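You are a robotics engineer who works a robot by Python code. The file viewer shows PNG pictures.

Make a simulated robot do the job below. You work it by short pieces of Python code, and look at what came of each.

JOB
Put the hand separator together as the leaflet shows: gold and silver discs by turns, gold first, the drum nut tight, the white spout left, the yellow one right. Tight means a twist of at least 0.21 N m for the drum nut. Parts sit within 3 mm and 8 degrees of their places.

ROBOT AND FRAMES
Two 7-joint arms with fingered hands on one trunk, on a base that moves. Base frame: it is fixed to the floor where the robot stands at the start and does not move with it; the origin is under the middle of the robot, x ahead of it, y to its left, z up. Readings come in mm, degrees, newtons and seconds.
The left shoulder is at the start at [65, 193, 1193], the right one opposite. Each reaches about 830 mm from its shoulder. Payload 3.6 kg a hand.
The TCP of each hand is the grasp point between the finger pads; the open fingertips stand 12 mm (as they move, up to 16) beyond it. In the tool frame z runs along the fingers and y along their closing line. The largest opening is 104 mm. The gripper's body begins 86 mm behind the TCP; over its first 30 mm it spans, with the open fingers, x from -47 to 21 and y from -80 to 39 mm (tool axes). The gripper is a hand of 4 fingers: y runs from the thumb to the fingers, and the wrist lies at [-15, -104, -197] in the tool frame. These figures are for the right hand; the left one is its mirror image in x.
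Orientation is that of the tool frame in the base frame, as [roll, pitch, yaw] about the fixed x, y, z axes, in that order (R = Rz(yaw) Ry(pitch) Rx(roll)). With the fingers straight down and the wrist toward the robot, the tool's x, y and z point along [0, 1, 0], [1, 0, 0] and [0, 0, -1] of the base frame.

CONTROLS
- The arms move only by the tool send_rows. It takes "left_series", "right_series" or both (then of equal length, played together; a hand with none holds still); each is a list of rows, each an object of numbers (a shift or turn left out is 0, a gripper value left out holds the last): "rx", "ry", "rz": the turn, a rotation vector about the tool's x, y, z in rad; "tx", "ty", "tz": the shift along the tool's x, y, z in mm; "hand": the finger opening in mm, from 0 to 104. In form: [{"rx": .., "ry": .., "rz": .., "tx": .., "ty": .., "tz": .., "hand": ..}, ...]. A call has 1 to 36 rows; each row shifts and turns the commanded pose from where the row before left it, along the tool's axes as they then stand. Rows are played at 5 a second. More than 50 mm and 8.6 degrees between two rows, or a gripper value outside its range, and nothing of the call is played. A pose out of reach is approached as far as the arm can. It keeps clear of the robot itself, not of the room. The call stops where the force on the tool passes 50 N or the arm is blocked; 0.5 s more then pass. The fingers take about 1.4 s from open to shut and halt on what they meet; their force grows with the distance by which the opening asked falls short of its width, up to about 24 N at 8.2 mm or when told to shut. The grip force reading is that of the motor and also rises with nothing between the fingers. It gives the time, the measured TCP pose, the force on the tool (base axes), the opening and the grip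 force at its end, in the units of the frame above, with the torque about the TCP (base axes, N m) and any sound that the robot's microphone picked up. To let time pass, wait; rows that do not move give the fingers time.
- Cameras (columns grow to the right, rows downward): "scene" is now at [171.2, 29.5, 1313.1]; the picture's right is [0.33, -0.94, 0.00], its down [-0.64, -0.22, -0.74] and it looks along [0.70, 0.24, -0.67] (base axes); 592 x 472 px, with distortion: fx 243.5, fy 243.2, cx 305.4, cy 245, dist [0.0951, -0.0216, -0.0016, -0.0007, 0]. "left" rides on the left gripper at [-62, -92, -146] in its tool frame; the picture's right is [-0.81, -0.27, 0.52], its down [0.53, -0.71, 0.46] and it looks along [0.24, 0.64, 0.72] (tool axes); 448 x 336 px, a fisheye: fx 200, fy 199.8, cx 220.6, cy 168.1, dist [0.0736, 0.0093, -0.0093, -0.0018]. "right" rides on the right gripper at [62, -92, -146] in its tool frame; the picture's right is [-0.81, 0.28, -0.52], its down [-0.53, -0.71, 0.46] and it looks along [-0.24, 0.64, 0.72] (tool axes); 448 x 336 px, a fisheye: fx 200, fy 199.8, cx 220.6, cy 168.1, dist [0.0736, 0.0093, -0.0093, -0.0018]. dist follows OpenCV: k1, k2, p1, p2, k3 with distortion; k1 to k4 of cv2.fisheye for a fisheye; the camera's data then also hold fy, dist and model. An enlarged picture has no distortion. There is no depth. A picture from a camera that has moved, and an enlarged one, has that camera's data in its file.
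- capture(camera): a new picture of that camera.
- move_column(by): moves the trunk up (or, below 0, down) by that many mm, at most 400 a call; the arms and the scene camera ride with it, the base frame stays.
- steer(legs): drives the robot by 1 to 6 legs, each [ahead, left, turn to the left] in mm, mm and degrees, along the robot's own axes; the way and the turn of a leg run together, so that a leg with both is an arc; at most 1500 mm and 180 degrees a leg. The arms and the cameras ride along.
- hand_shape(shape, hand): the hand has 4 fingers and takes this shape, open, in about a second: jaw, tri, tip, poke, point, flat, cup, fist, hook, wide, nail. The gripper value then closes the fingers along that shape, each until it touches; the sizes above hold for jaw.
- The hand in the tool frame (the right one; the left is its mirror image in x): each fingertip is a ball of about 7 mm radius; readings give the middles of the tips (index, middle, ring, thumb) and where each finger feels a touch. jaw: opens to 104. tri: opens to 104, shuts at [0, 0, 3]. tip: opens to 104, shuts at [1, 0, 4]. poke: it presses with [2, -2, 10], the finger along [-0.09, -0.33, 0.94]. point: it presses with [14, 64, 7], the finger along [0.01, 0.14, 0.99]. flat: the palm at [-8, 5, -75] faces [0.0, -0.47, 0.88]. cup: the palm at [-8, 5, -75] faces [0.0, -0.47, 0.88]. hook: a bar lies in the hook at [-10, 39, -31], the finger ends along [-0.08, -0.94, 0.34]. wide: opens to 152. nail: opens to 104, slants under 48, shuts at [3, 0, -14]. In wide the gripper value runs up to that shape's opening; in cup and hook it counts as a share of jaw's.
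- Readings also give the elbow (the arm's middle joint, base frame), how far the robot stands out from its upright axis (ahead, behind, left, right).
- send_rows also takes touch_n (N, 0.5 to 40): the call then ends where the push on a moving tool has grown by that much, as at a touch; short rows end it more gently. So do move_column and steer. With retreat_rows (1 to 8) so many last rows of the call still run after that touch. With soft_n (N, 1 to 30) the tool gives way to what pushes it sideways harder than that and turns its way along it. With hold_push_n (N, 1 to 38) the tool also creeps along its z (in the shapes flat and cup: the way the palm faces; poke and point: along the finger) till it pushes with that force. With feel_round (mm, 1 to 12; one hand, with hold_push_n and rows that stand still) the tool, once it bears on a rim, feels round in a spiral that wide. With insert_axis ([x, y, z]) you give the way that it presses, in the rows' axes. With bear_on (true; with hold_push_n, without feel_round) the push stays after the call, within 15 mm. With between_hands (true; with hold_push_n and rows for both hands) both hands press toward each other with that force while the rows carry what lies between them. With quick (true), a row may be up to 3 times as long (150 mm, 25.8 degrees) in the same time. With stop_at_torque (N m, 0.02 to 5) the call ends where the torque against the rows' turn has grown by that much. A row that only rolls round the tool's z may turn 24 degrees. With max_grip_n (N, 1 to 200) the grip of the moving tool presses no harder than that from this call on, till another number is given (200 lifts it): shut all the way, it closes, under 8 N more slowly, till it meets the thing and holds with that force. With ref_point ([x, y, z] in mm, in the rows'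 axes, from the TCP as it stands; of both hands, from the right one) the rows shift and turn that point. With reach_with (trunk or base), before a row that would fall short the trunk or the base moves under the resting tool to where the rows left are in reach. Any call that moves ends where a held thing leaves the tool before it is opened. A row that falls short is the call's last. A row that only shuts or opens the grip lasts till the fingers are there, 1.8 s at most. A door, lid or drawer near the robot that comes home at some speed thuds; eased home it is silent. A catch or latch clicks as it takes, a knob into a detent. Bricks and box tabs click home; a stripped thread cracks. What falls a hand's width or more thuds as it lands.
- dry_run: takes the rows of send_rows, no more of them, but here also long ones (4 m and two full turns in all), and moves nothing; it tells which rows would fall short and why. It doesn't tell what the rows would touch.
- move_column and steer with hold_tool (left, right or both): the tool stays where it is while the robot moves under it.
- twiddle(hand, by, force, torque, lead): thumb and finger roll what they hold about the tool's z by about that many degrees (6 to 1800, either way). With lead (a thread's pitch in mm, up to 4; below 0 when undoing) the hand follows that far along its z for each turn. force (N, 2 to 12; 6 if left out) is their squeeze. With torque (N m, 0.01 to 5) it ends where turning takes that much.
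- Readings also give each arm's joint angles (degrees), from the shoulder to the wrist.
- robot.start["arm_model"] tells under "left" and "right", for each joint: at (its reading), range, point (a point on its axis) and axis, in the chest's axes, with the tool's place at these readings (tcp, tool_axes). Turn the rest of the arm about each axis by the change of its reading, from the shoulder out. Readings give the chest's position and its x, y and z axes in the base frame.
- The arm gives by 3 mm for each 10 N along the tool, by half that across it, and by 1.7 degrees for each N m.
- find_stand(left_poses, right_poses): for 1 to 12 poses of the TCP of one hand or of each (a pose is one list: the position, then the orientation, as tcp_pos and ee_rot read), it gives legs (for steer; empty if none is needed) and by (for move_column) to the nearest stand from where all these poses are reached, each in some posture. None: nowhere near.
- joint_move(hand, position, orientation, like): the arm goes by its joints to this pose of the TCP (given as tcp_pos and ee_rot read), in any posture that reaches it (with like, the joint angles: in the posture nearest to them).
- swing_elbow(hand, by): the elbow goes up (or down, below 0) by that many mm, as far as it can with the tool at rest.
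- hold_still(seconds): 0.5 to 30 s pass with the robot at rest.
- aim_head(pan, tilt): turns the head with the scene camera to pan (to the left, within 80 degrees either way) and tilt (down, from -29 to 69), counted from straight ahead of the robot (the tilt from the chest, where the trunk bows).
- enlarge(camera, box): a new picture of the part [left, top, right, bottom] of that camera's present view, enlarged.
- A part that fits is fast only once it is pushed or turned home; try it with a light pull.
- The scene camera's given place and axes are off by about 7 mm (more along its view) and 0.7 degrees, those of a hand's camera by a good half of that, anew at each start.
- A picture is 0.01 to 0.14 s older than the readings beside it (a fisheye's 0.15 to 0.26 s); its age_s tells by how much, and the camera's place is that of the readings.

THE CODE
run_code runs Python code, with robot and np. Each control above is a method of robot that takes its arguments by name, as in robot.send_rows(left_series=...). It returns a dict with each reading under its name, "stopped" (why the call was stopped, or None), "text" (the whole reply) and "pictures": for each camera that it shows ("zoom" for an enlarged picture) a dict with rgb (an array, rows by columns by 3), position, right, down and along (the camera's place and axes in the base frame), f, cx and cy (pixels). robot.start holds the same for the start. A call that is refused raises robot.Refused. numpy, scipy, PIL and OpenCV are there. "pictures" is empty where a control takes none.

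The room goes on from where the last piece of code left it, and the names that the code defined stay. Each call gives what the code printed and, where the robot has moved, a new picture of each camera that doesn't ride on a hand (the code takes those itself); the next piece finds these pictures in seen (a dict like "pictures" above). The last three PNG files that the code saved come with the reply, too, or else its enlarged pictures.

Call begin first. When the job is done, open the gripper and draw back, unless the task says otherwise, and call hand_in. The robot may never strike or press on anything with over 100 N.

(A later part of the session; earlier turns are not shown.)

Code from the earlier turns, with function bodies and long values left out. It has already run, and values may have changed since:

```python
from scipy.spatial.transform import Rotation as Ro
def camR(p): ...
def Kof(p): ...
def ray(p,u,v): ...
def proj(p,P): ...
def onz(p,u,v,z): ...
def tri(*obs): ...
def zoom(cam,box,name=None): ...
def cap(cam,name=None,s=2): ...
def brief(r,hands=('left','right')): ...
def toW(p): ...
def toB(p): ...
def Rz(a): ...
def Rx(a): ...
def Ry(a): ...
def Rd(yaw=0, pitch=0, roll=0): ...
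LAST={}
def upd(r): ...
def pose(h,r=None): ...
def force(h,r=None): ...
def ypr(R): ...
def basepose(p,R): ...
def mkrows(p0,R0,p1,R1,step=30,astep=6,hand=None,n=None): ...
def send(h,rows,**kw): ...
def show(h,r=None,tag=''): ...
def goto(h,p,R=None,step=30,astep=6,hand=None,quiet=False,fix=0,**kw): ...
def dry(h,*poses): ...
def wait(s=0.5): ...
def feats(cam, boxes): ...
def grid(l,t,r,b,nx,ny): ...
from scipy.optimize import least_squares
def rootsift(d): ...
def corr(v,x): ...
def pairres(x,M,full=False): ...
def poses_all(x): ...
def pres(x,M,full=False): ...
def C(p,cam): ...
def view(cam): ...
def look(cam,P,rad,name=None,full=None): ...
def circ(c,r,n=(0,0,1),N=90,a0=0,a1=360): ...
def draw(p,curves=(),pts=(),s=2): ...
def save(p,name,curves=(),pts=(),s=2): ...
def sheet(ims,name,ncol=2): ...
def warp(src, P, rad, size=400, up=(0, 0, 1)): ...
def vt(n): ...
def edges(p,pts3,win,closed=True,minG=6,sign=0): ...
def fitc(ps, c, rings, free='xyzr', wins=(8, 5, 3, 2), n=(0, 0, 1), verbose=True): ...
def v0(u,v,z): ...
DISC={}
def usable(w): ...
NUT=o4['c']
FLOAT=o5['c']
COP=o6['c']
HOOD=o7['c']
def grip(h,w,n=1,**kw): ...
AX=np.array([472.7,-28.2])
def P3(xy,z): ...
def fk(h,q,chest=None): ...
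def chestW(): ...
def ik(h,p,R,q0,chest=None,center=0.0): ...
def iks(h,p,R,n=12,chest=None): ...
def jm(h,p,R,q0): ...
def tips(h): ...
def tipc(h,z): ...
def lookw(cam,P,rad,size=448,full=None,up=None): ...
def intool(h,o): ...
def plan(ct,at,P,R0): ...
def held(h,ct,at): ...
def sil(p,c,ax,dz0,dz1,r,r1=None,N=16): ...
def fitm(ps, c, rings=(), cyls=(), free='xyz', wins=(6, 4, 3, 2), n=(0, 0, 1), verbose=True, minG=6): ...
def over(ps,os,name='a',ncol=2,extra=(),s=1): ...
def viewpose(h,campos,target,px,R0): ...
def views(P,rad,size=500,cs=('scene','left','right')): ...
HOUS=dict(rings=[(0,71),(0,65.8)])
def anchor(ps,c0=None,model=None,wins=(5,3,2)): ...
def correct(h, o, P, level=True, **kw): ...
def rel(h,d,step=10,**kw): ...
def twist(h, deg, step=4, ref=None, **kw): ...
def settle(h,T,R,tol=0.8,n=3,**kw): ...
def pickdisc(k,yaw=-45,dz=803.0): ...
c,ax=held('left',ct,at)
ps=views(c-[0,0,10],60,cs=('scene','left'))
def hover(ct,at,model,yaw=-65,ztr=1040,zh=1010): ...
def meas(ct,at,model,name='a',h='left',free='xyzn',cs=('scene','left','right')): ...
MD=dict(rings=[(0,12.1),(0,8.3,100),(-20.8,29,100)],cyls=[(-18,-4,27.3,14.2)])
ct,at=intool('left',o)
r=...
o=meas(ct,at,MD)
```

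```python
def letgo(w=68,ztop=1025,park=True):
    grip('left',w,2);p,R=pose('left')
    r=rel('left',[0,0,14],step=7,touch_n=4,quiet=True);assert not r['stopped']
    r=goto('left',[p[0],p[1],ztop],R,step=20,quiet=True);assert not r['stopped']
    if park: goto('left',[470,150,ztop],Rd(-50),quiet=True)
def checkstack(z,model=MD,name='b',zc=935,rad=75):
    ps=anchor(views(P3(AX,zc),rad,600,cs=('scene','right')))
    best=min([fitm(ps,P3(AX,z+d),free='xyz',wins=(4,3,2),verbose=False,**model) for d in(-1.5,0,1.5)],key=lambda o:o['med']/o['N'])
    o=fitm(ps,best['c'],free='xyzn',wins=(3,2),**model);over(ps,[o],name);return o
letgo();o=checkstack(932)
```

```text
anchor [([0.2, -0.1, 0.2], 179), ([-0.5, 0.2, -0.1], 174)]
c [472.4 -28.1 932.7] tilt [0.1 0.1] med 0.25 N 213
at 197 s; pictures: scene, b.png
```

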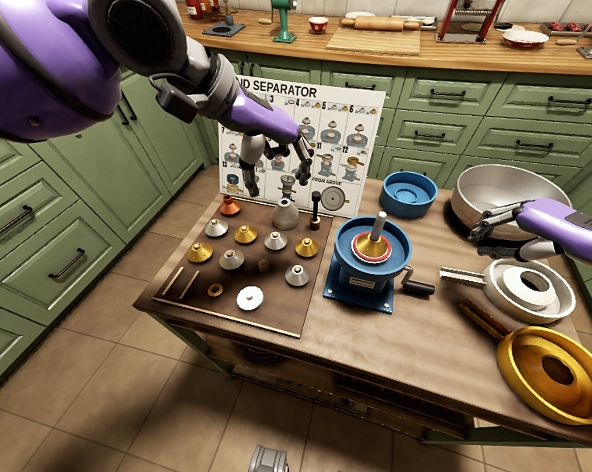

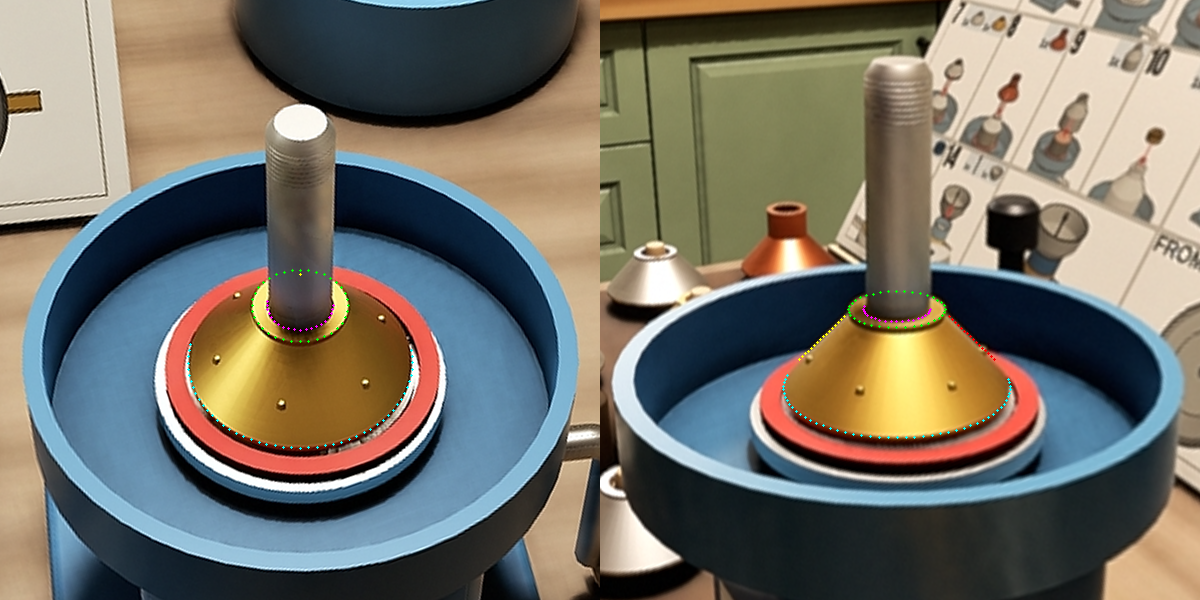

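```python
ct,at=pickdisc('s_a3');ct=np.array([0.3,1.5,ct[2]+0.5])
o=hover(ct,at,MD)
```

```text
pick err [0.4 0.2 0.9]
35.3 4.9 None
[left] t=208.1 p=[436.6 113.3 803. ] ypr=[-45.   -0.   -0.2] F=[1.4 0.1 2.1] T=[0.01, 0.01, 0.07] gap=13.4 gf=5.1 stop=stopped in row 1 (left hand): the held thing left the tool; the commanded pose is now the measured one
    > left_touch: [[-6.2, 7.8, 4.2], [7.1, 9.1, 4.3], -, [0.1, -13.2, 3.4]]
    > left joints allow a turn about the tool's z of: [200.0, -90.0]
    > stopped in row 1 (left hand): the held thing left the tool; the commanded pose is now the measured one
Traceback (most recent call last):
  File "code49", line 2, in <module>
    ct,at=pickdisc('s_a3');ct=np.array([0.3,1.5,ct[2]+0.5])
          ~~~~~~~~^^^^^^^^
  File "code45", line 22, in pickdisc
    r=rel('left',[0,0,36],step=4,touch_n=4,quiet=True);assert not r['stopped']
                                                              ^^^^^^^^^^^^^^^^
AssertionError
at 208 s; pictures: scene
```

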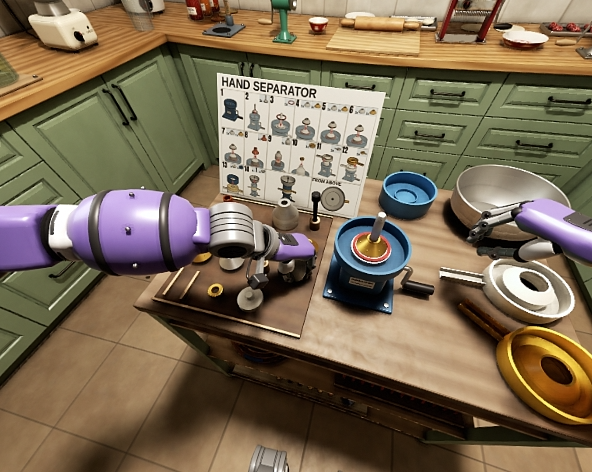

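```python
ps=views(DISC['s_a3']-[0,0,5],60,600,cs=('scene','left'))
sheet([draw(z,tipc('left',z),s=1) for z in ps],'a');print(LAST['left_fingertips'],LAST['left_finger_gap'])
```

```text
[[-8.9, 12.9, 5.5], [8.6, 15.1, 5.0], [24.8, -7.3, -55.0], [0.6, -20.9, 3.9]] 13.4
at 208 s; pictures: a.png
```

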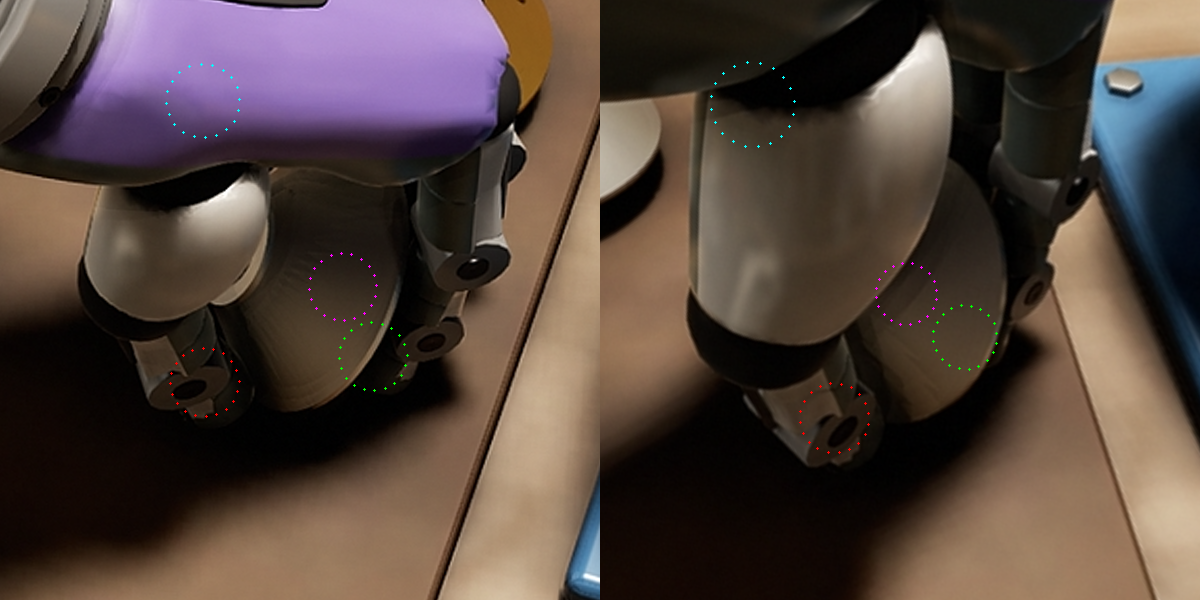

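```python
# rim points picked in both pictures
pa=[(290,170),(398,205),(404,245),(390,310),(362,368),(330,400),(295,411),(262,402)]
pb=[(950,160),(985,200),(1003,255),(1002,310),(985,365),(955,402),(920,420),(893,415)]
pb=[(u-600,v) for u,v in pb]
def rimres(x):
    ax=np.array([x[3],x[4],1.]);cv=circ(x[:3],29,ax,720);out=[]
    for p,pp in((ps[0],pa[1:]),(ps[1],pb)):
        uv=proj(p,cv);out+=[np.min(np.linalg.norm(uv-np.array(q),axis=1)) for q in pp]
    return np.array(out)
s=least_squares(rimres,[440,110,812,-0.7,0.7],diff_step=1e-3,x_scale=[1,1,1,.03,.03]);ax=np.array([s.x[3],s.x[4],1]);ax/=np.linalg.norm(ax)
p,R=pose('left');print(s.x,s.fun,np.degrees(np.arccos(ax[2])),'rim centre in tool',(s.x[:3]-p)@R,'axis',np.round(ax@R,2).tolist(),'top',(s.x[:3]+ax*20.8-p)@R,'peg top',(P3(DISC['s_a3'],825.4)-p)@R)
sheet([draw(z,[circ(s.x[:3],29,ax),circ(s.x[:3]+20.8*ax,12,ax),circ(P3(DISC['s_a3'],825.4),5)],s=1) for z in ps],'a')
z=lookw('scene',P3(DISC['g_a2'],810),35);z2=lookw('right',P3(DISC['s_a3'],815),60);sheet([draw(z,s=1),draw(z2,s=1)],'b')
```

```text
[446.8 112.6 810.3  -0.6   1.3] [1.5 2.4 0.2 0.5 2.2 4.7 0.6 1.3 0.6 0.2 0.4 2.  2.8 3.5 2.9] 55.5608921481186 rim centre in tool [ 6.7  7.8 -7.3] axis [0.27, -0.78, -0.57] top [ 12.4  -8.4 -19.1] peg top [ -0.3   0.5 -22.4]
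at 208 s; pictures: a.png, b.png
```

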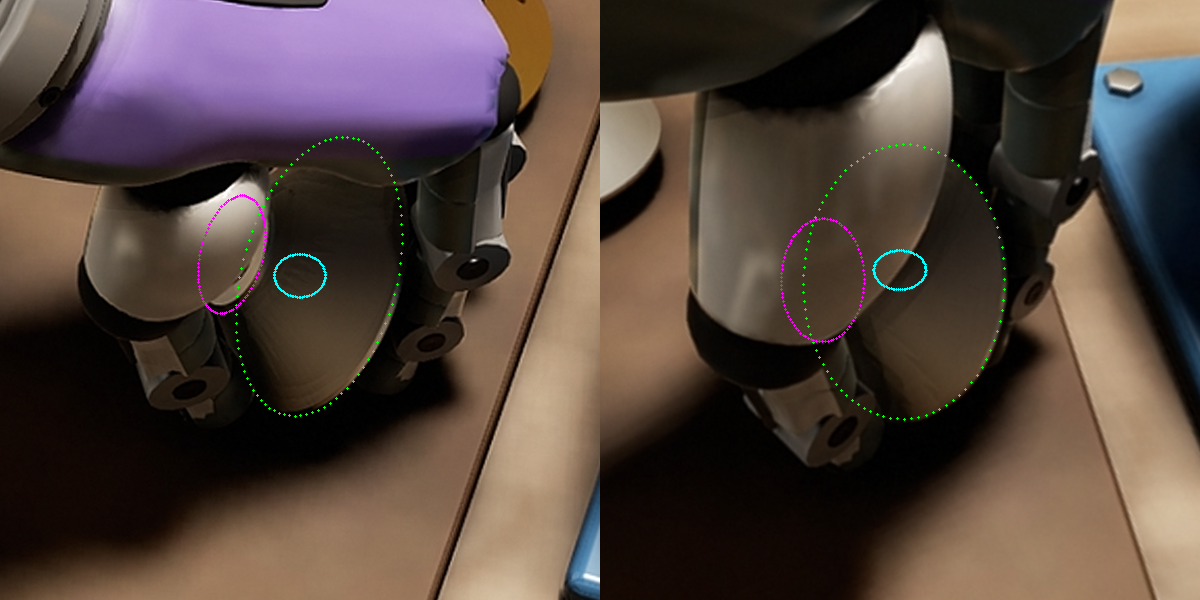

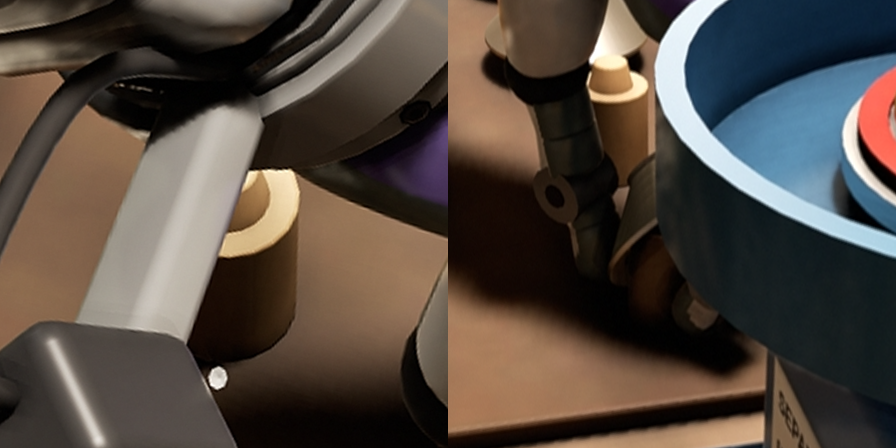

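```python
r=send('left',[{'hand':float(w)} for w in np.arange(20,76,4)]+[{}]*4);show('left')
ps=views(DISC['s_a3']-[0,0,10],60,600,cs=('scene','left'))
sheet([draw(z,[circ(DISC['s_a3'],12.1),circ(DISC['s_a3']-[0,0,20.8],29)],s=1) for z in ps],'a')
```

```text
[left] t=214.3 p=[436.7 112.4 800.9] ypr=[-45.   -0.1  -0.2] F=[ 1.2 -0.4 -0.4] T=[-0.0, 0.04, 0.0] gap=70.0 gf=0.1 stop=None
    > left_mean force: [0.2, -0.09, 0.04]
    > right_mean force: [0.02, -0.01, -0.06]
    > left joints allow a turn about the tool's z of: [200.0, -90.0]
at 214 s; pictures: scene, a.png
```

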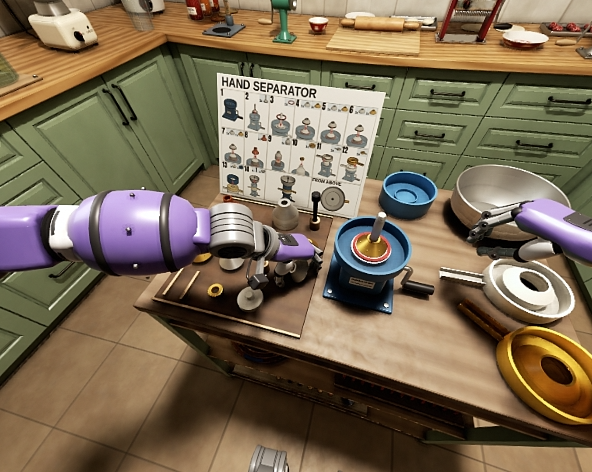

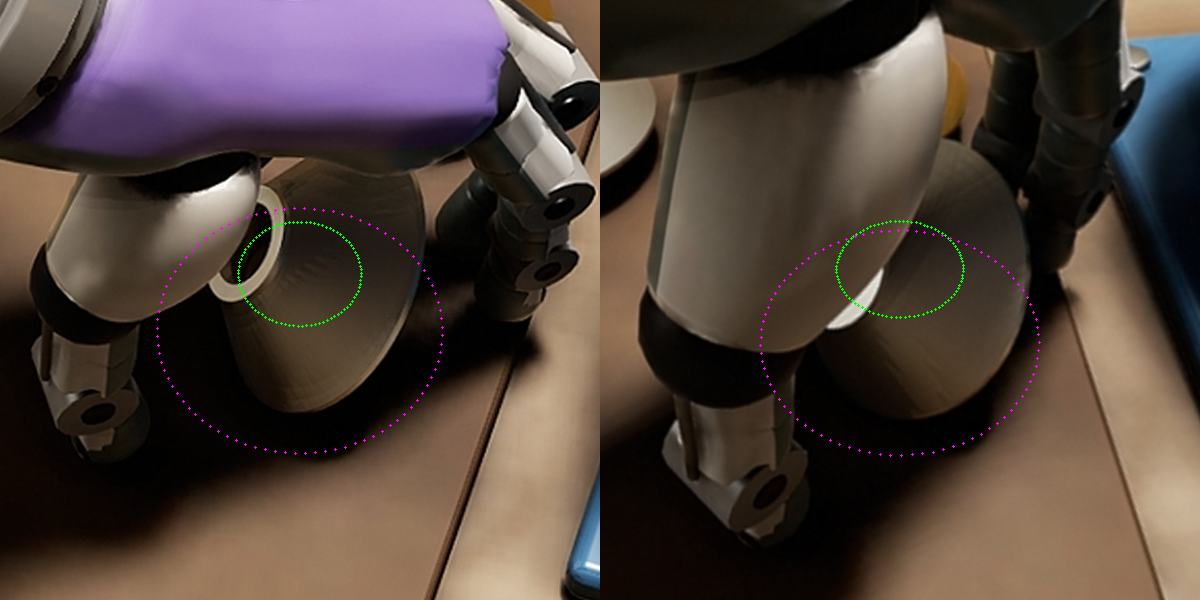

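```python
grip('left',84,1)
rel('left',[0,0,80],step=6,touch_n=3)
goto('left',[450,190,900],Rd(-45),quiet=True);wait(0.5)
ps=views(DISC['s_a3']-[0,0,10],50,600)
sheet([draw(z,[circ(P3(DISC['s_a3'],825.4),5)],s=1) for z in ps],'a',3)
z=lookw('scene',P3(DISC['g_a2'],810),35);z2=lookw('left',P3(DISC['g_a2'],810),35);sheet([draw(q,[circ(P3(DISC['g_a2'],825.4),5),circ(P3(DISC['g_a2'],817.8),10),circ(P3(DISC['g_a2'],788),10)],s=1) for q in (z,z2)],'b')
```

```text
[left] t=219.0 p=[436.7 113.4 881.2] ypr=[-45.   -0.1  -0.2] F=[-0.1 -0.7  0.1] T=[-0.0, -0.01, -0.01] gap=82.8 gf=0.0 stop=None
    > left joints allow a turn about the tool's z of: [200.0, -130.0]
at 221 s; pictures: scene, a.png, b.png
```

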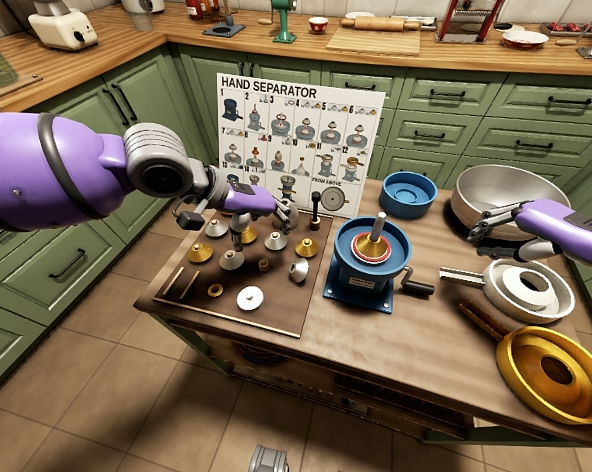

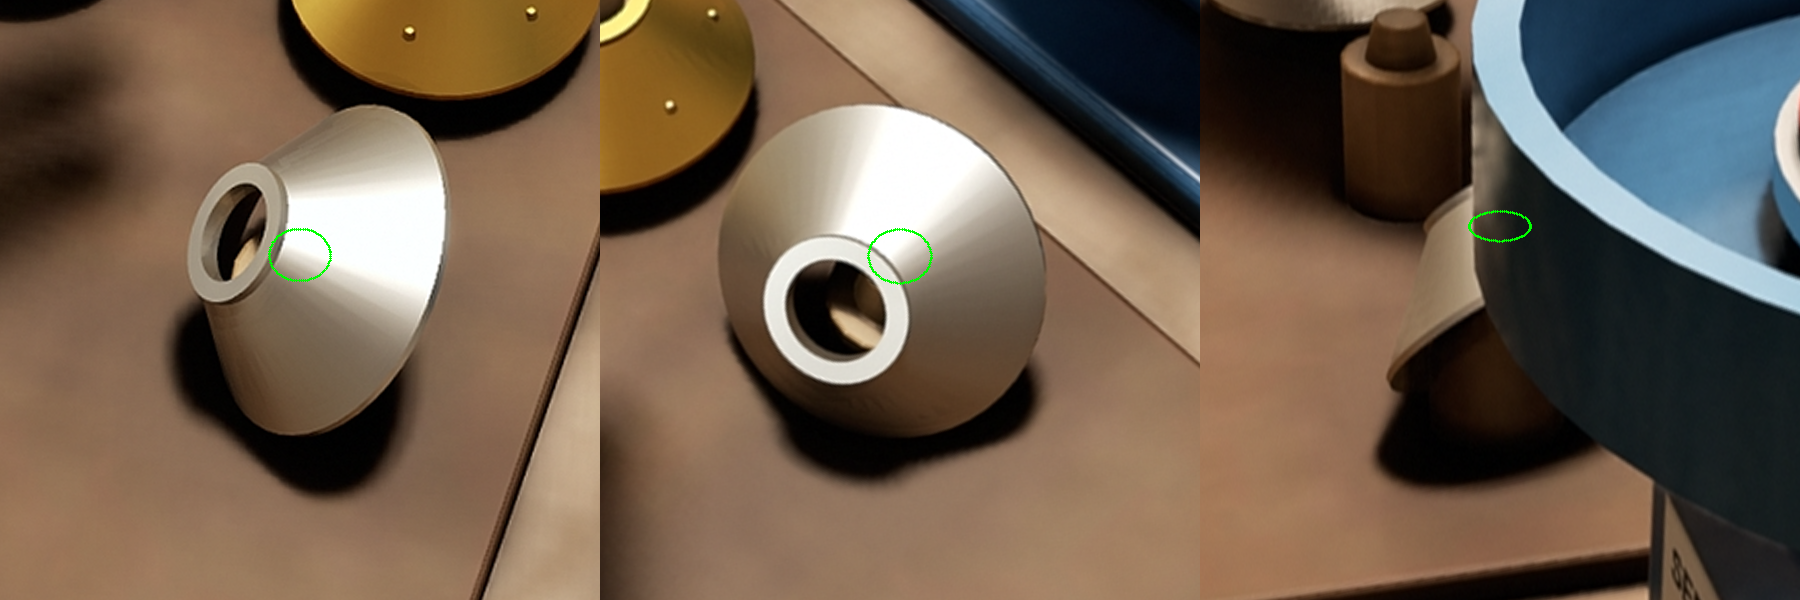

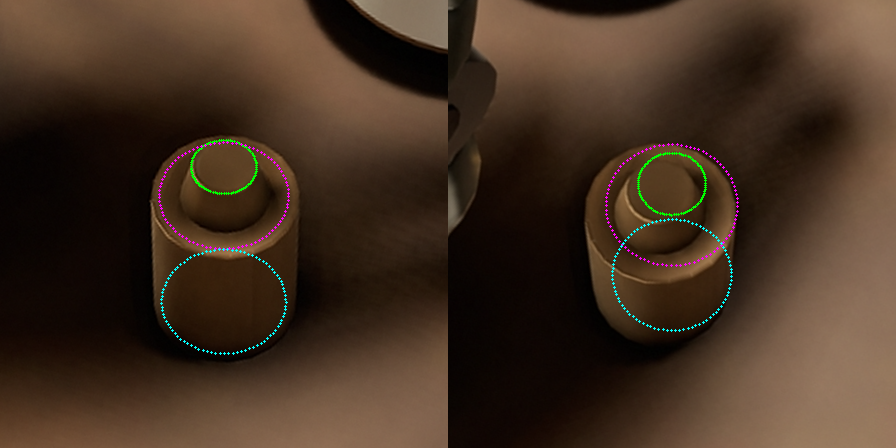

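```python
top,res=tri((ps[0],238,232),(ps[1],236,310));print(top,res)
def fitfree(ps,c,ax,rings,wins=(10,6,4,3,2)):
    th=np.array([*c,ax[0]/ax[2]*50,ax[1]/ax[2]*50]);
    return fitm(ps,c,rings=rings,n=ax,free='xyzn',wins=wins)
o=fitm(ps[:2],top,rings=[(0,12.1),(0,8.3),(-20,29)],n=[-0.45,0.6,0.66],free='xyzn',wins=(14,10,6,4,3,2))
over(ps[:2],[o]);ax=o['ax'];print(np.round(ax,3).tolist(),np.degrees(np.arccos(ax[2])),np.degrees(np.arctan2(ax[1],ax[0])),o['c']-P3(DISC['s_a3'],0))
pt=P3(DISC['s_a3'],825.4)-o['c'];print('peg top in disc: axial',pt@ax,'radial',np.linalg.norm(pt-ax*(pt@ax)))
```

```text
[439.5 124.8 820.9] [0.9 0.9]
c [439.1 125.  820.2] tilt [-20.9  37.8] med 0.42 N 138
[-0.365, 0.66, 0.657] 48.94355558055642 118.99243139509089 [  2.3  12.2 820.2]
peg top in disc: axial -3.789206483465528 radial 12.97130916055627
at 221 s; pictures: a.png
```

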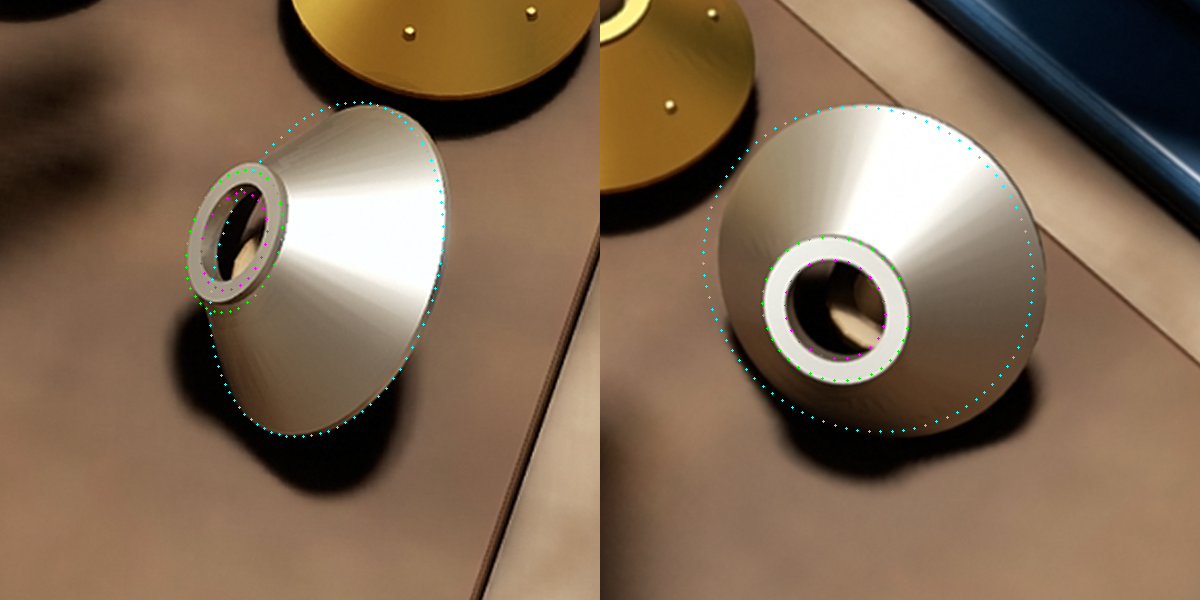

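```python
MD0=dict(rings=[(0,12.1),(0,8.3),(-20.8,29,100)])
def posefit(items,wins=(10,6,3,2),prior=(2.,3.)):
    # items: list of (picture, centre, rings); all pictures from one camera pose. returns shift (mm) and turn (mrad)
    x=np.zeros(6)
    def app(p,x):
        q=dict(p);q['position']=p['position']+x[:3];R=Ro.from_rotvec(x[3:]/1000).as_matrix()@camR(p);q['right'],q['down'],q['along']=R.T;return q
    CV=[]
    for p,c,rings in items:
        v=p['position']-c;a=np.degrees(np.arctan2(v[1],v[0]));edges(p,circ(c,5),2)
        for g in rings:
            hf=g[2] if len(g)>2 else 180;CV.append((p,circ(c+[0,0,g[0]],g[1],N=40,a0=a-hf,a1=a+hf)))
    for w in wins:
        E=[edges(app(p,x),cv,w) for p,cv in CV]
        f=lambda y:np.concatenate([((proj(app(p,y),cv)-e[0])*e[1]).sum(1)[e[2]] for (p,cv),e in zip(CV,E)]+[y[:3]/prior[0],y[3:]/prior[1]])
        s=least_squares(f,x,loss='cauchy',f_scale=max(.6,w/4));x=s.x
    print('posefit',x,'med %.2f N %d'%(np.median(np.abs(s.fun)),len(s.fun)));return x,app
for cam in('scene','left'):
    f=view(cam);it=[(lookw(cam,DISC[k]-[0,0,10],42,300,full=f),DISC[k],MD0['rings']) for k in('g_b3','s_b2')]+[(lookw(cam,FLOAT,40,300,full=f),FLOAT,[(0,27.1)]),(lookw(cam,P3(AX,919.5),85,400,full=f),P3(AX,919.5),HOUS['rings'])]
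    for p_,c,rg in it: print(fitm(p_,c,rg,free='xy',wins=(8,5,3,2),verbose=False)['c']-c)
    x,app=posefit(it)
    if cam=='scene': xs=x
sheet([draw(app(p_,x),[circ(c+[0,0,g[0]],g[1]) for g in rg],s=1) for p_,c,rg in it],'a',4)
ps2=[app(ps[0],xs),app(ps[1],x)]
o=fitm(ps2,top,rings=[(0,12.1),(0,8.3),(-20,29,-60)],n=[-0.4,0.62,0.66],free='xyzn',wins=(14,10,6,4,3,2));over(ps2,[o],'b')
print(LAST['robot x, y, heading'],chestW()[0],LAST['left_joint angles'])
```

```text
[ 0.2 -0.1  0. ]
[ 0.2 -0.2  0. ]
[ 0.1 -0.2  0. ]
[0.4 0.  0. ]
posefit [-0.5 -0.5 -0.   1.4 -0.3 -0. ] med 0.26 N 365
[-1.2  1.8  0. ]
[-1.   1.8  0. ]
[-1.4  1.9  0. ]
[-0.7  1.   0. ]
posefit [ 0.7 -2.1 -0.8  0.4 -2.8  0.5] med 0.25 N 317
c [438.2 124.9 824.1] tilt [-16.4  40.6] med 0.27 N 172
[244.5, 308.6, 8.7] [  47.9    0.5 1199.6] [88.2, 70.3, -76.3, 121.9, 70.6, -47.4, 8.1]
at 221 s; pictures: a.png, b.png
```

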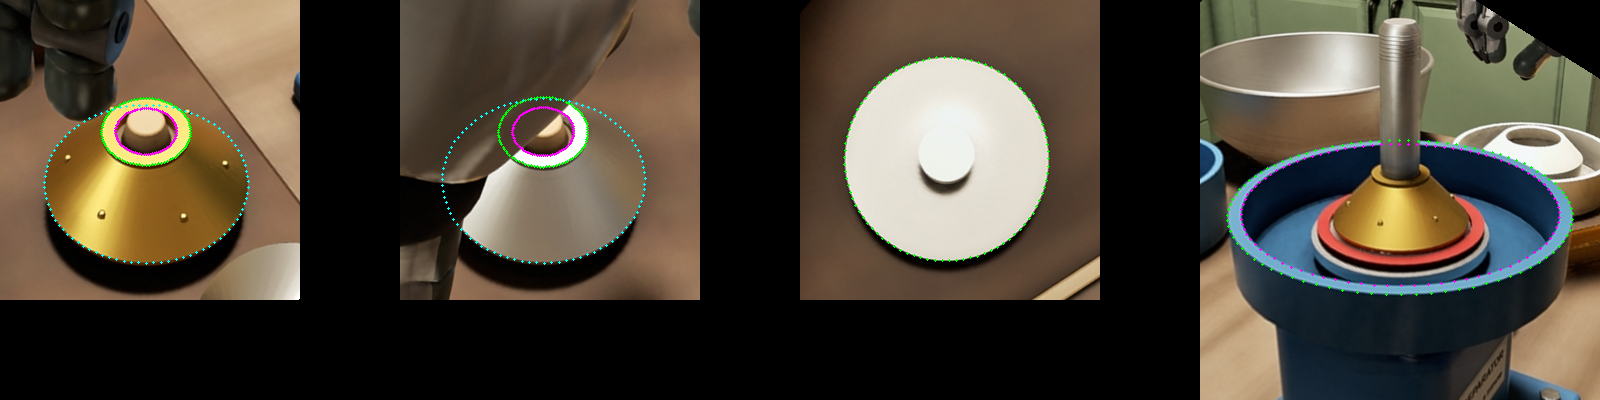

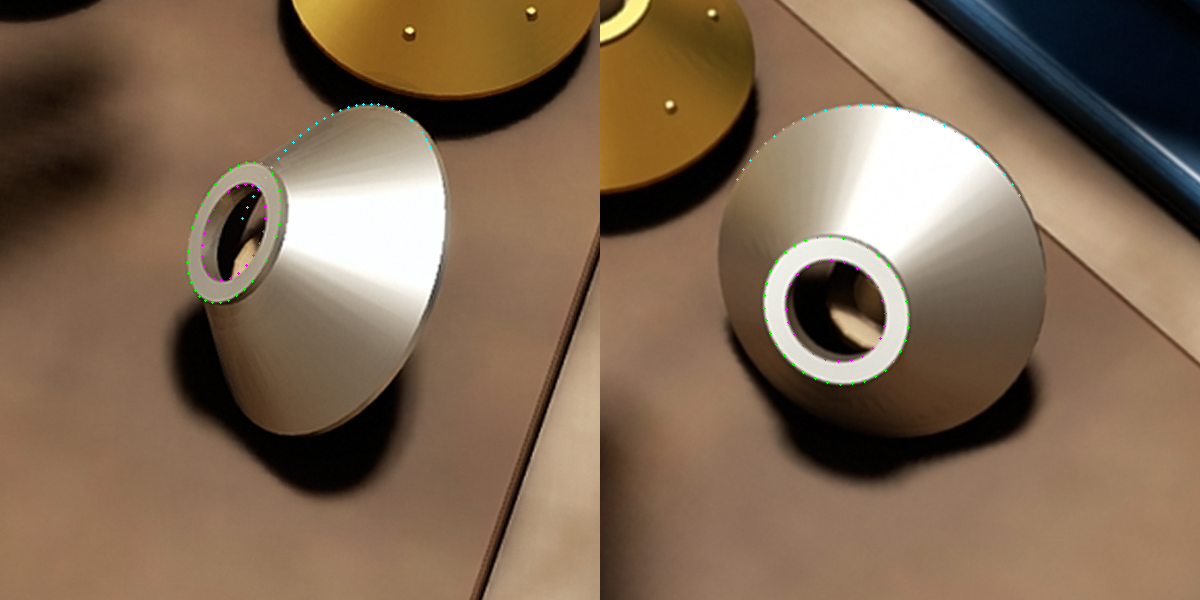

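```python
KNOWN={k:(DISC[k],MD0['rings'],42) for k in DISC if k not in('g_a2','s_a3')}
KNOWN.update(float=(FLOAT,[(0,27.1)],40),nut=(NUT,[(0,8.3)],22),hood=(HOOD,[(0,16.1),(0,8.4)],28),cop=(COP,[(0,12),(0,8.4),(-34.9,29.1,90)],52),hous=(P3(AX,919.5),HOUS['rings'],85))
def truepose(h,nmax=4,name=None,must=()):
    f=view(h);p,R=pose(h);cand=[]
    for k,(c,rg,rad) in KNOWN.items():
        v=c-f['position'];ang=np.degrees(np.arccos(v@f['along']/np.linalg.norm(v)))
        if ang>62: continue
        u,vv=proj(f,c)[0];u=u if h=='left' else 448-u
        occl=(u<215 and vv>120) or (u<245 and vv>215)
        if k in must or (not occl and 25<vv<315 and u<420): cand.append((0 if k in must else np.linalg.norm(c-p),k))
    ks=[k for d,k in sorted(cand)[:nmax]]
    it=[(lookw(h,KNOWN[k][0]+[0,0,KNOWN[k][1][-1][0]/2],KNOWN[k][2],300,full=f),KNOWN[k][0],KNOWN[k][1]) for k in ks]
    print(ks,end=' ');x,app=posefit(it,wins=(12,8,5,3,2),prior=(2.,1.5))
    if name: sheet([draw(app(p_,x),[circ(c+[0,0,g[0]],g[1]) for g in rg],s=1) for p_,c,rg in it],name,4)
    dR=Ro.from_rotvec(x[3:]/1000).as_matrix()
    return f['position']+x[:3]+dR@(p-f['position']),dR@R
BIAS=np.array([0.8,-1.6,-0.6])
def predisc(k,yaw=-45,zt=804.1,high=True):
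    R=Rd(yaw);T=P3(DISC[k],zt)-R@[0.2,-0.6,0];Tr=T-BIAS
    t=dry('left',(P3(T,1000 if high else 900),R),(T,R))
    assert 'every row' in t,t
    r=goto('left',P3(Tr,1000 if high else 900),R,step=40,hand=72,quiet=True);assert not r['stopped']
    r=goto('left',P3(Tr,850),R,step=35,quiet=True);assert not r['stopped']
    settle('left',P3(Tr,850),R,1.5,1)
    r=goto('left',Tr+[0,0,3],R,step=6,touch_n=3,quiet=True);assert not r['stopped']
    for i in range(5):
        wait(0.5);pt,Rt=truepose('left',name='b',must=(k,));e=T-pt;print('  reading',pose('left')[0],'true',pt,'err',e,'tool',e@R)
        if abs(e[2])<0.6 and abs((e@R)[1])<0.6 and abs((e@R)[0])<1.0: return True
        p,R0=pose('left');send('left',mkrows(p,R0,p+e*(0.9 if i<2 else 0.7),R0,step=3)+[{}])
    return False
print(predisc('s_a1',high=False))
```

```text
['s_a1', 'nut', 'float', 'g_b3'] posefit [ 0.9 -0.5 -0.2  0.7 -0.4 -1.3] med 0.34 N 286
  reading [437.1 279.  806.9] true [438.1 278.5 806.7] err [ 1.6 -2.3 -2.6] tool [-0.5  2.8  2.6]
['s_a1', 'nut', 'float', 'g_b3'] posefit [ 0.  -0.3 -0.6 -2.9  0.4 -0.6] med 0.41 N 278
  reading [440.2 276.4 806.2] true [440.1 275.6 805.6] err [-0.4  0.6 -1.5] tool [ 0.1 -0.7  1.5]
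['s_a1', 'nut', 'float', 'g_b3'] posefit [ 0.5 -0.4 -0.8  0.3 -1.8  0.2] med 0.29 N 270
  reading [439.5 276.3 803.4] true [440.3 276.  802.8] err [-0.6  0.1  1.3] tool [-0.3 -0.5 -1.3]
['s_a1', 'nut', 'float', 'g_b3'] posefit [ 1.2 -0.5 -0.5  0.3 -0.3 -0.7] med 0.44 N 276
  reading [440.  277.2 804.7] true [441.2 276.7 804.3] err [-1.5 -0.6 -0.2] tool [-1.5 -0.7  0.2]
['s_a1', 'nut', 'float', 'g_b3'] posefit [-0.4 -1.  -0.8 -0.2  0.5  0.2] med 0.42 N 275
  reading [439.5 276.9 805.4] true [439.  275.8 804.6] err [ 0.7  0.3 -0.5] tool [0.7 0.3 0.5]
True
at 230 s; pictures: scene, b.png
```

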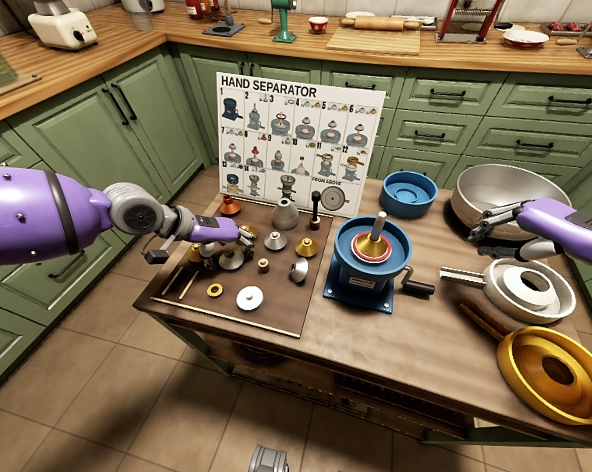

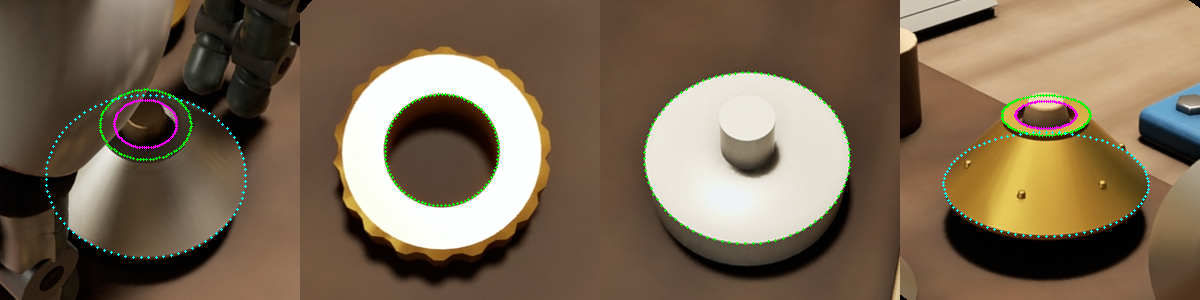

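```python
def closedisc():
    grip('left',62,1);r=grip('left',48,3,max_grip_n=5)
    print('gap',r['left_finger_gap'],'gf',r['left_gripper_force'],r.get('left_touch'),r['left_fingertips'])
    return r['left_finger_gap']>49.5 and r['left_gripper_force']>2.5
ok=closedisc();print(ok)
ps=views(DISC['s_a1']-[0,0,10],55,500,cs=('scene','left'))
sheet([draw(z,[circ(DISC['s_a1'],12.1),circ(DISC['s_a1']-[0,0,20.8],29)],s=1) for z in ps],'a')
```

```text
gap 51.9 gf 5.3 [[-7.2, 28.0, 3.2], [8.2, 28.7, 4.0], None, [1.0, -28.8, 3.1]] [[-8.1, 33.4, 4.1], [9.0, 33.5, 4.5], [25.0, -6.9, -62.7], [-0.2, -33.6, 2.7]]
True
at 233 s; pictures: scene, a.png
```

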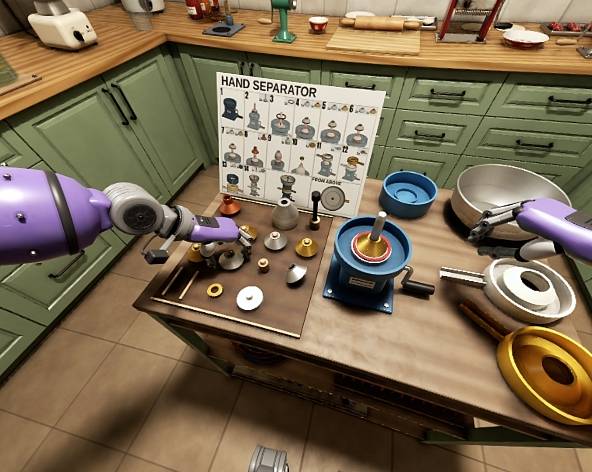

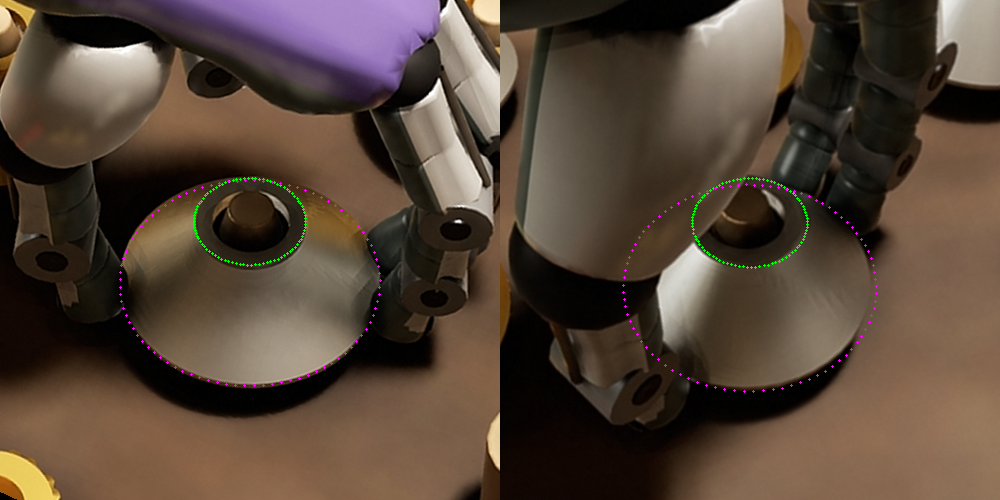

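```python
r=rel('left',[0,0,36],step=4,touch_n=4,quiet=True);assert not r['stopped']
ct=np.array([0.6,0.6,-17.]);at=np.array([0,0,-1.])
o=hover(ct,at,MD)
z=lookw('scene',DISC['s_a3']-[0,0,10],50);save(z,'b',s=1)
```

```text
anchor [([0.2, 0.0, 0.2], 152), ([0.3, 0.8, -0.1], 144), ([-0.7, 0.4, 0.1], 169)]
c [ 472.9  -28.  1008.6] tilt [-1.3 -0.5] med 0.30 N 300
  predicted [ 473.3  -27.  1007.9]
at 242 s; pictures: scene, a.png, b.png
```

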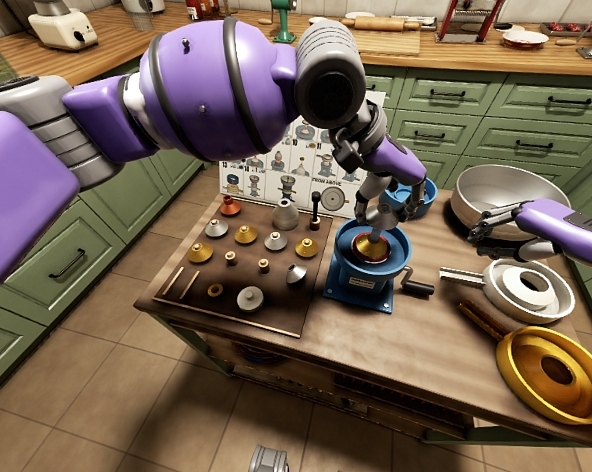

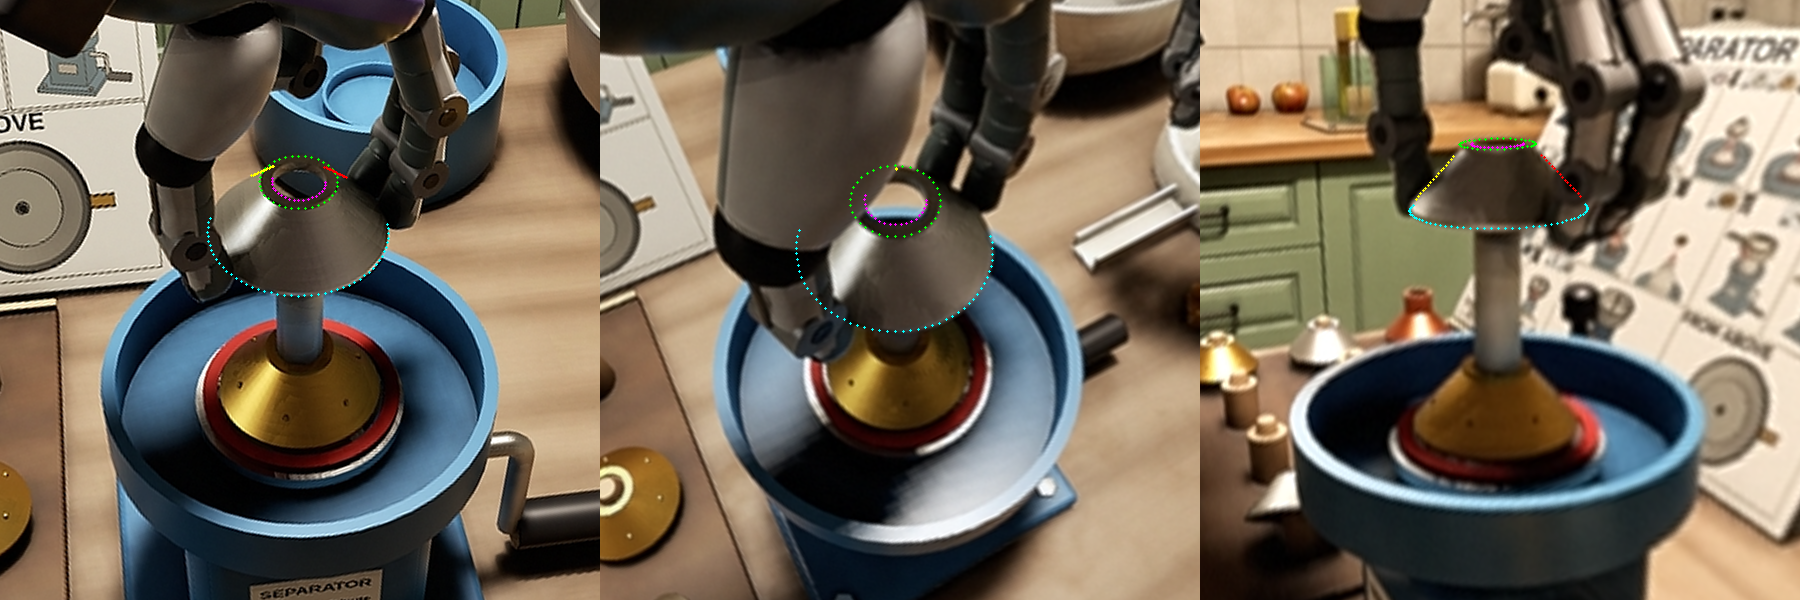

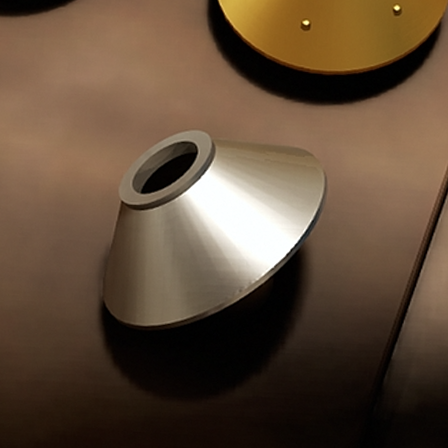

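```python
def putdisc(o,ztop,model=MD):
    global ct,at
    ct,at=intool('left',o)
    r=correct('left',o,P3(AX,985),level=np.degrees(np.arccos(o['ax'][2]))>2.5,step=2.5,touch_n=2.5,quiet=True);assert not r['stopped']
    p,R=pose('left');zt=max(922.5,ztop+1.5+ct[2]);r=rel('left',[0.5,0,zt-p[2]],step=4,touch_n=2.5,quiet=True)
    print('release at',held('left',ct,at)[0],force('left')[0]);assert held('left',ct,at)[0][2]<ztop+10
    letgo();return checkstack(ztop,model)
o=putdisc(o,936.2)
z=lookw('scene',DISC['s_a3']-[0,0,10],50);save(z,'c',s=1)
```

```text
release at [473.5 -29.4 941.7] [-1.   0.3  0. ]
anchor [([0.2, -0.2, 0.2], 178), ([-0.3, 0.0, -0.3], 174)]
c [472.7 -28.2 936.4] tilt [ 0.7 -0.3] med 0.27 N 225
at 252 s; pictures: scene, b.png, c.png
```

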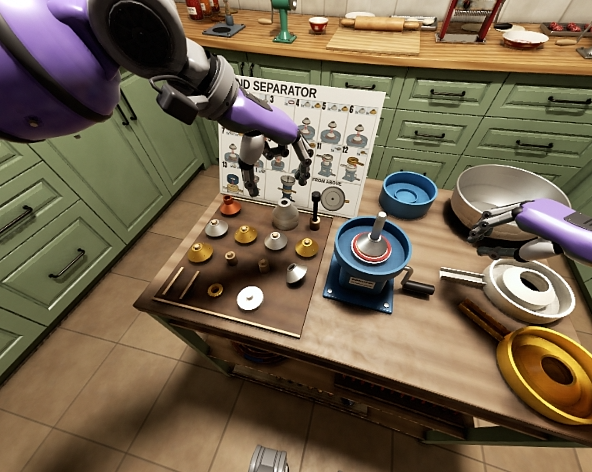

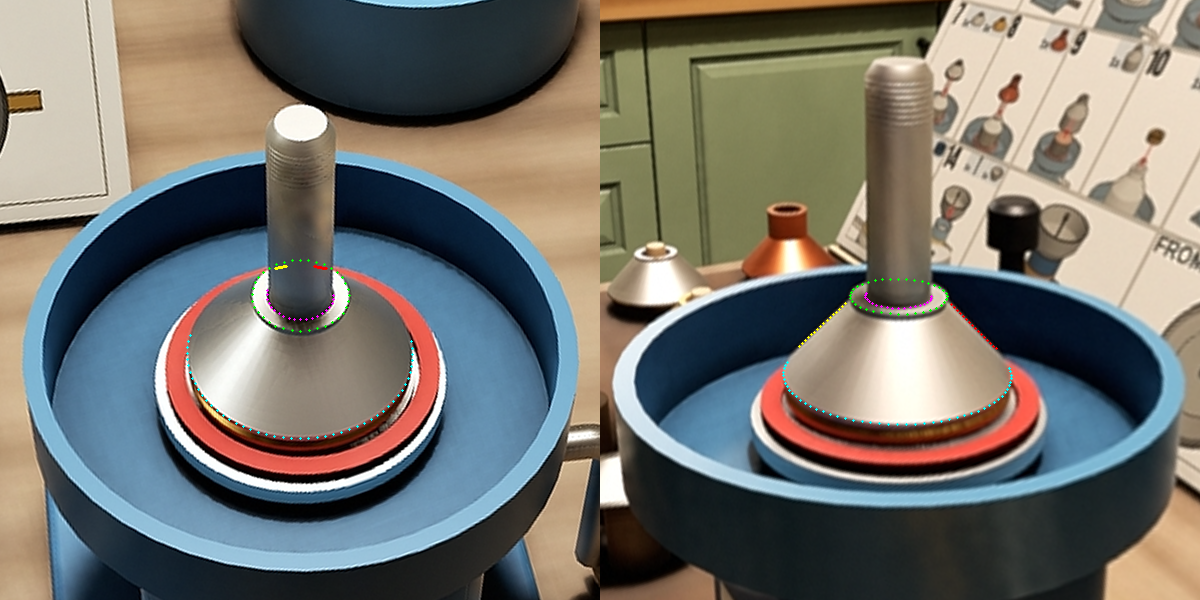

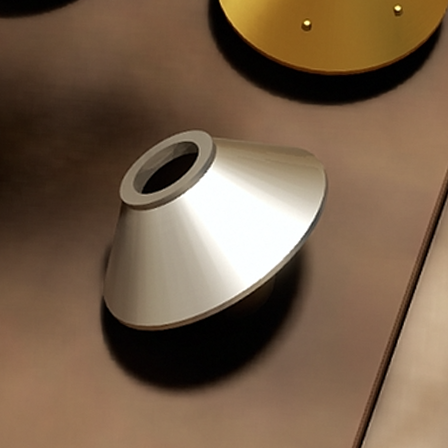

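```python
KNOWN.pop('s_a1');BIAS=np.array([0.5,-0.8,-0.6])
def fetch(k,yaw=-45):
    ok=predisc(k,yaw)
    if not ok: print('not converged');return None
    ok=closedisc()
    ps=views(DISC[k]-[0,0,10],55,400,cs=('scene','left'))
    sheet([draw(z,[circ(DISC[k],12.1),circ(DISC[k]-[0,0,20.8],29)],s=1) for z in ps],'c')
    if not ok: print('grip bad');return None
    KNOWN.pop(k)
    r=rel('left',[0,0,36],step=4,touch_n=4,quiet=True);assert not r['stopped']
    return hover(np.array([0.6,1.0,-17.]),np.array([0,0,-1.]),MD)
o=fetch('g_a0')
```

```text
['g_a0', 'nut', 'float', 's_b2'] posefit [-0.1  0.4 -0.4  0.4 -2.   0.4] med 0.45 N 281
  reading [439.9 358.8 810.1] true [440.1 359.3 809.9] err [ 0.8 -1.2 -5.8] tool [-0.3  1.4  5.8]
['g_a0', 'nut', 's_b2', 'float'] posefit [ 0.2 -1.2  0.6  1.6 -1.7 -1.3] med 0.36 N 271
  reading [442.  357.7 805.5] true [442.4 356.6 806.3] err [-1.6  1.5 -2.2] tool [-0.  -2.2  2.2]
['g_a0', 'nut', 'float', 's_b2'] posefit [-0.3 -0.  -0.   0.9 -2.9  1.9] med 0.39 N 267
  reading [439.7 359.8 804.1] true [439.9 360.2 804.4] err [ 1.  -2.1 -0.3] tool [-0.8  2.2  0.3]
['g_a0', 'nut', 'float', 's_b2'] posefit [ 0.4 -1.1 -0.9 -0.8 -2.8  1.1] med 0.30 N 271
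  reading [440.4 358.4 803.2] true [441.2 357.3 802.6] err [-0.3  0.8  1.5] tool [ 0.3 -0.8 -1.5]
['g_a0', 'nut', 'float', 's_b2'] posefit [ 0.4 -1.2 -0.9 -0.7 -2.7  1.1] med 0.32 N 270
  reading [440.3 358.5 803.2] true [441.1 357.4 802.6] err [-0.2  0.7  1.5] tool [ 0.3 -0.7 -1.5]
not converged
at 264 s; pictures: scene, b.png
```

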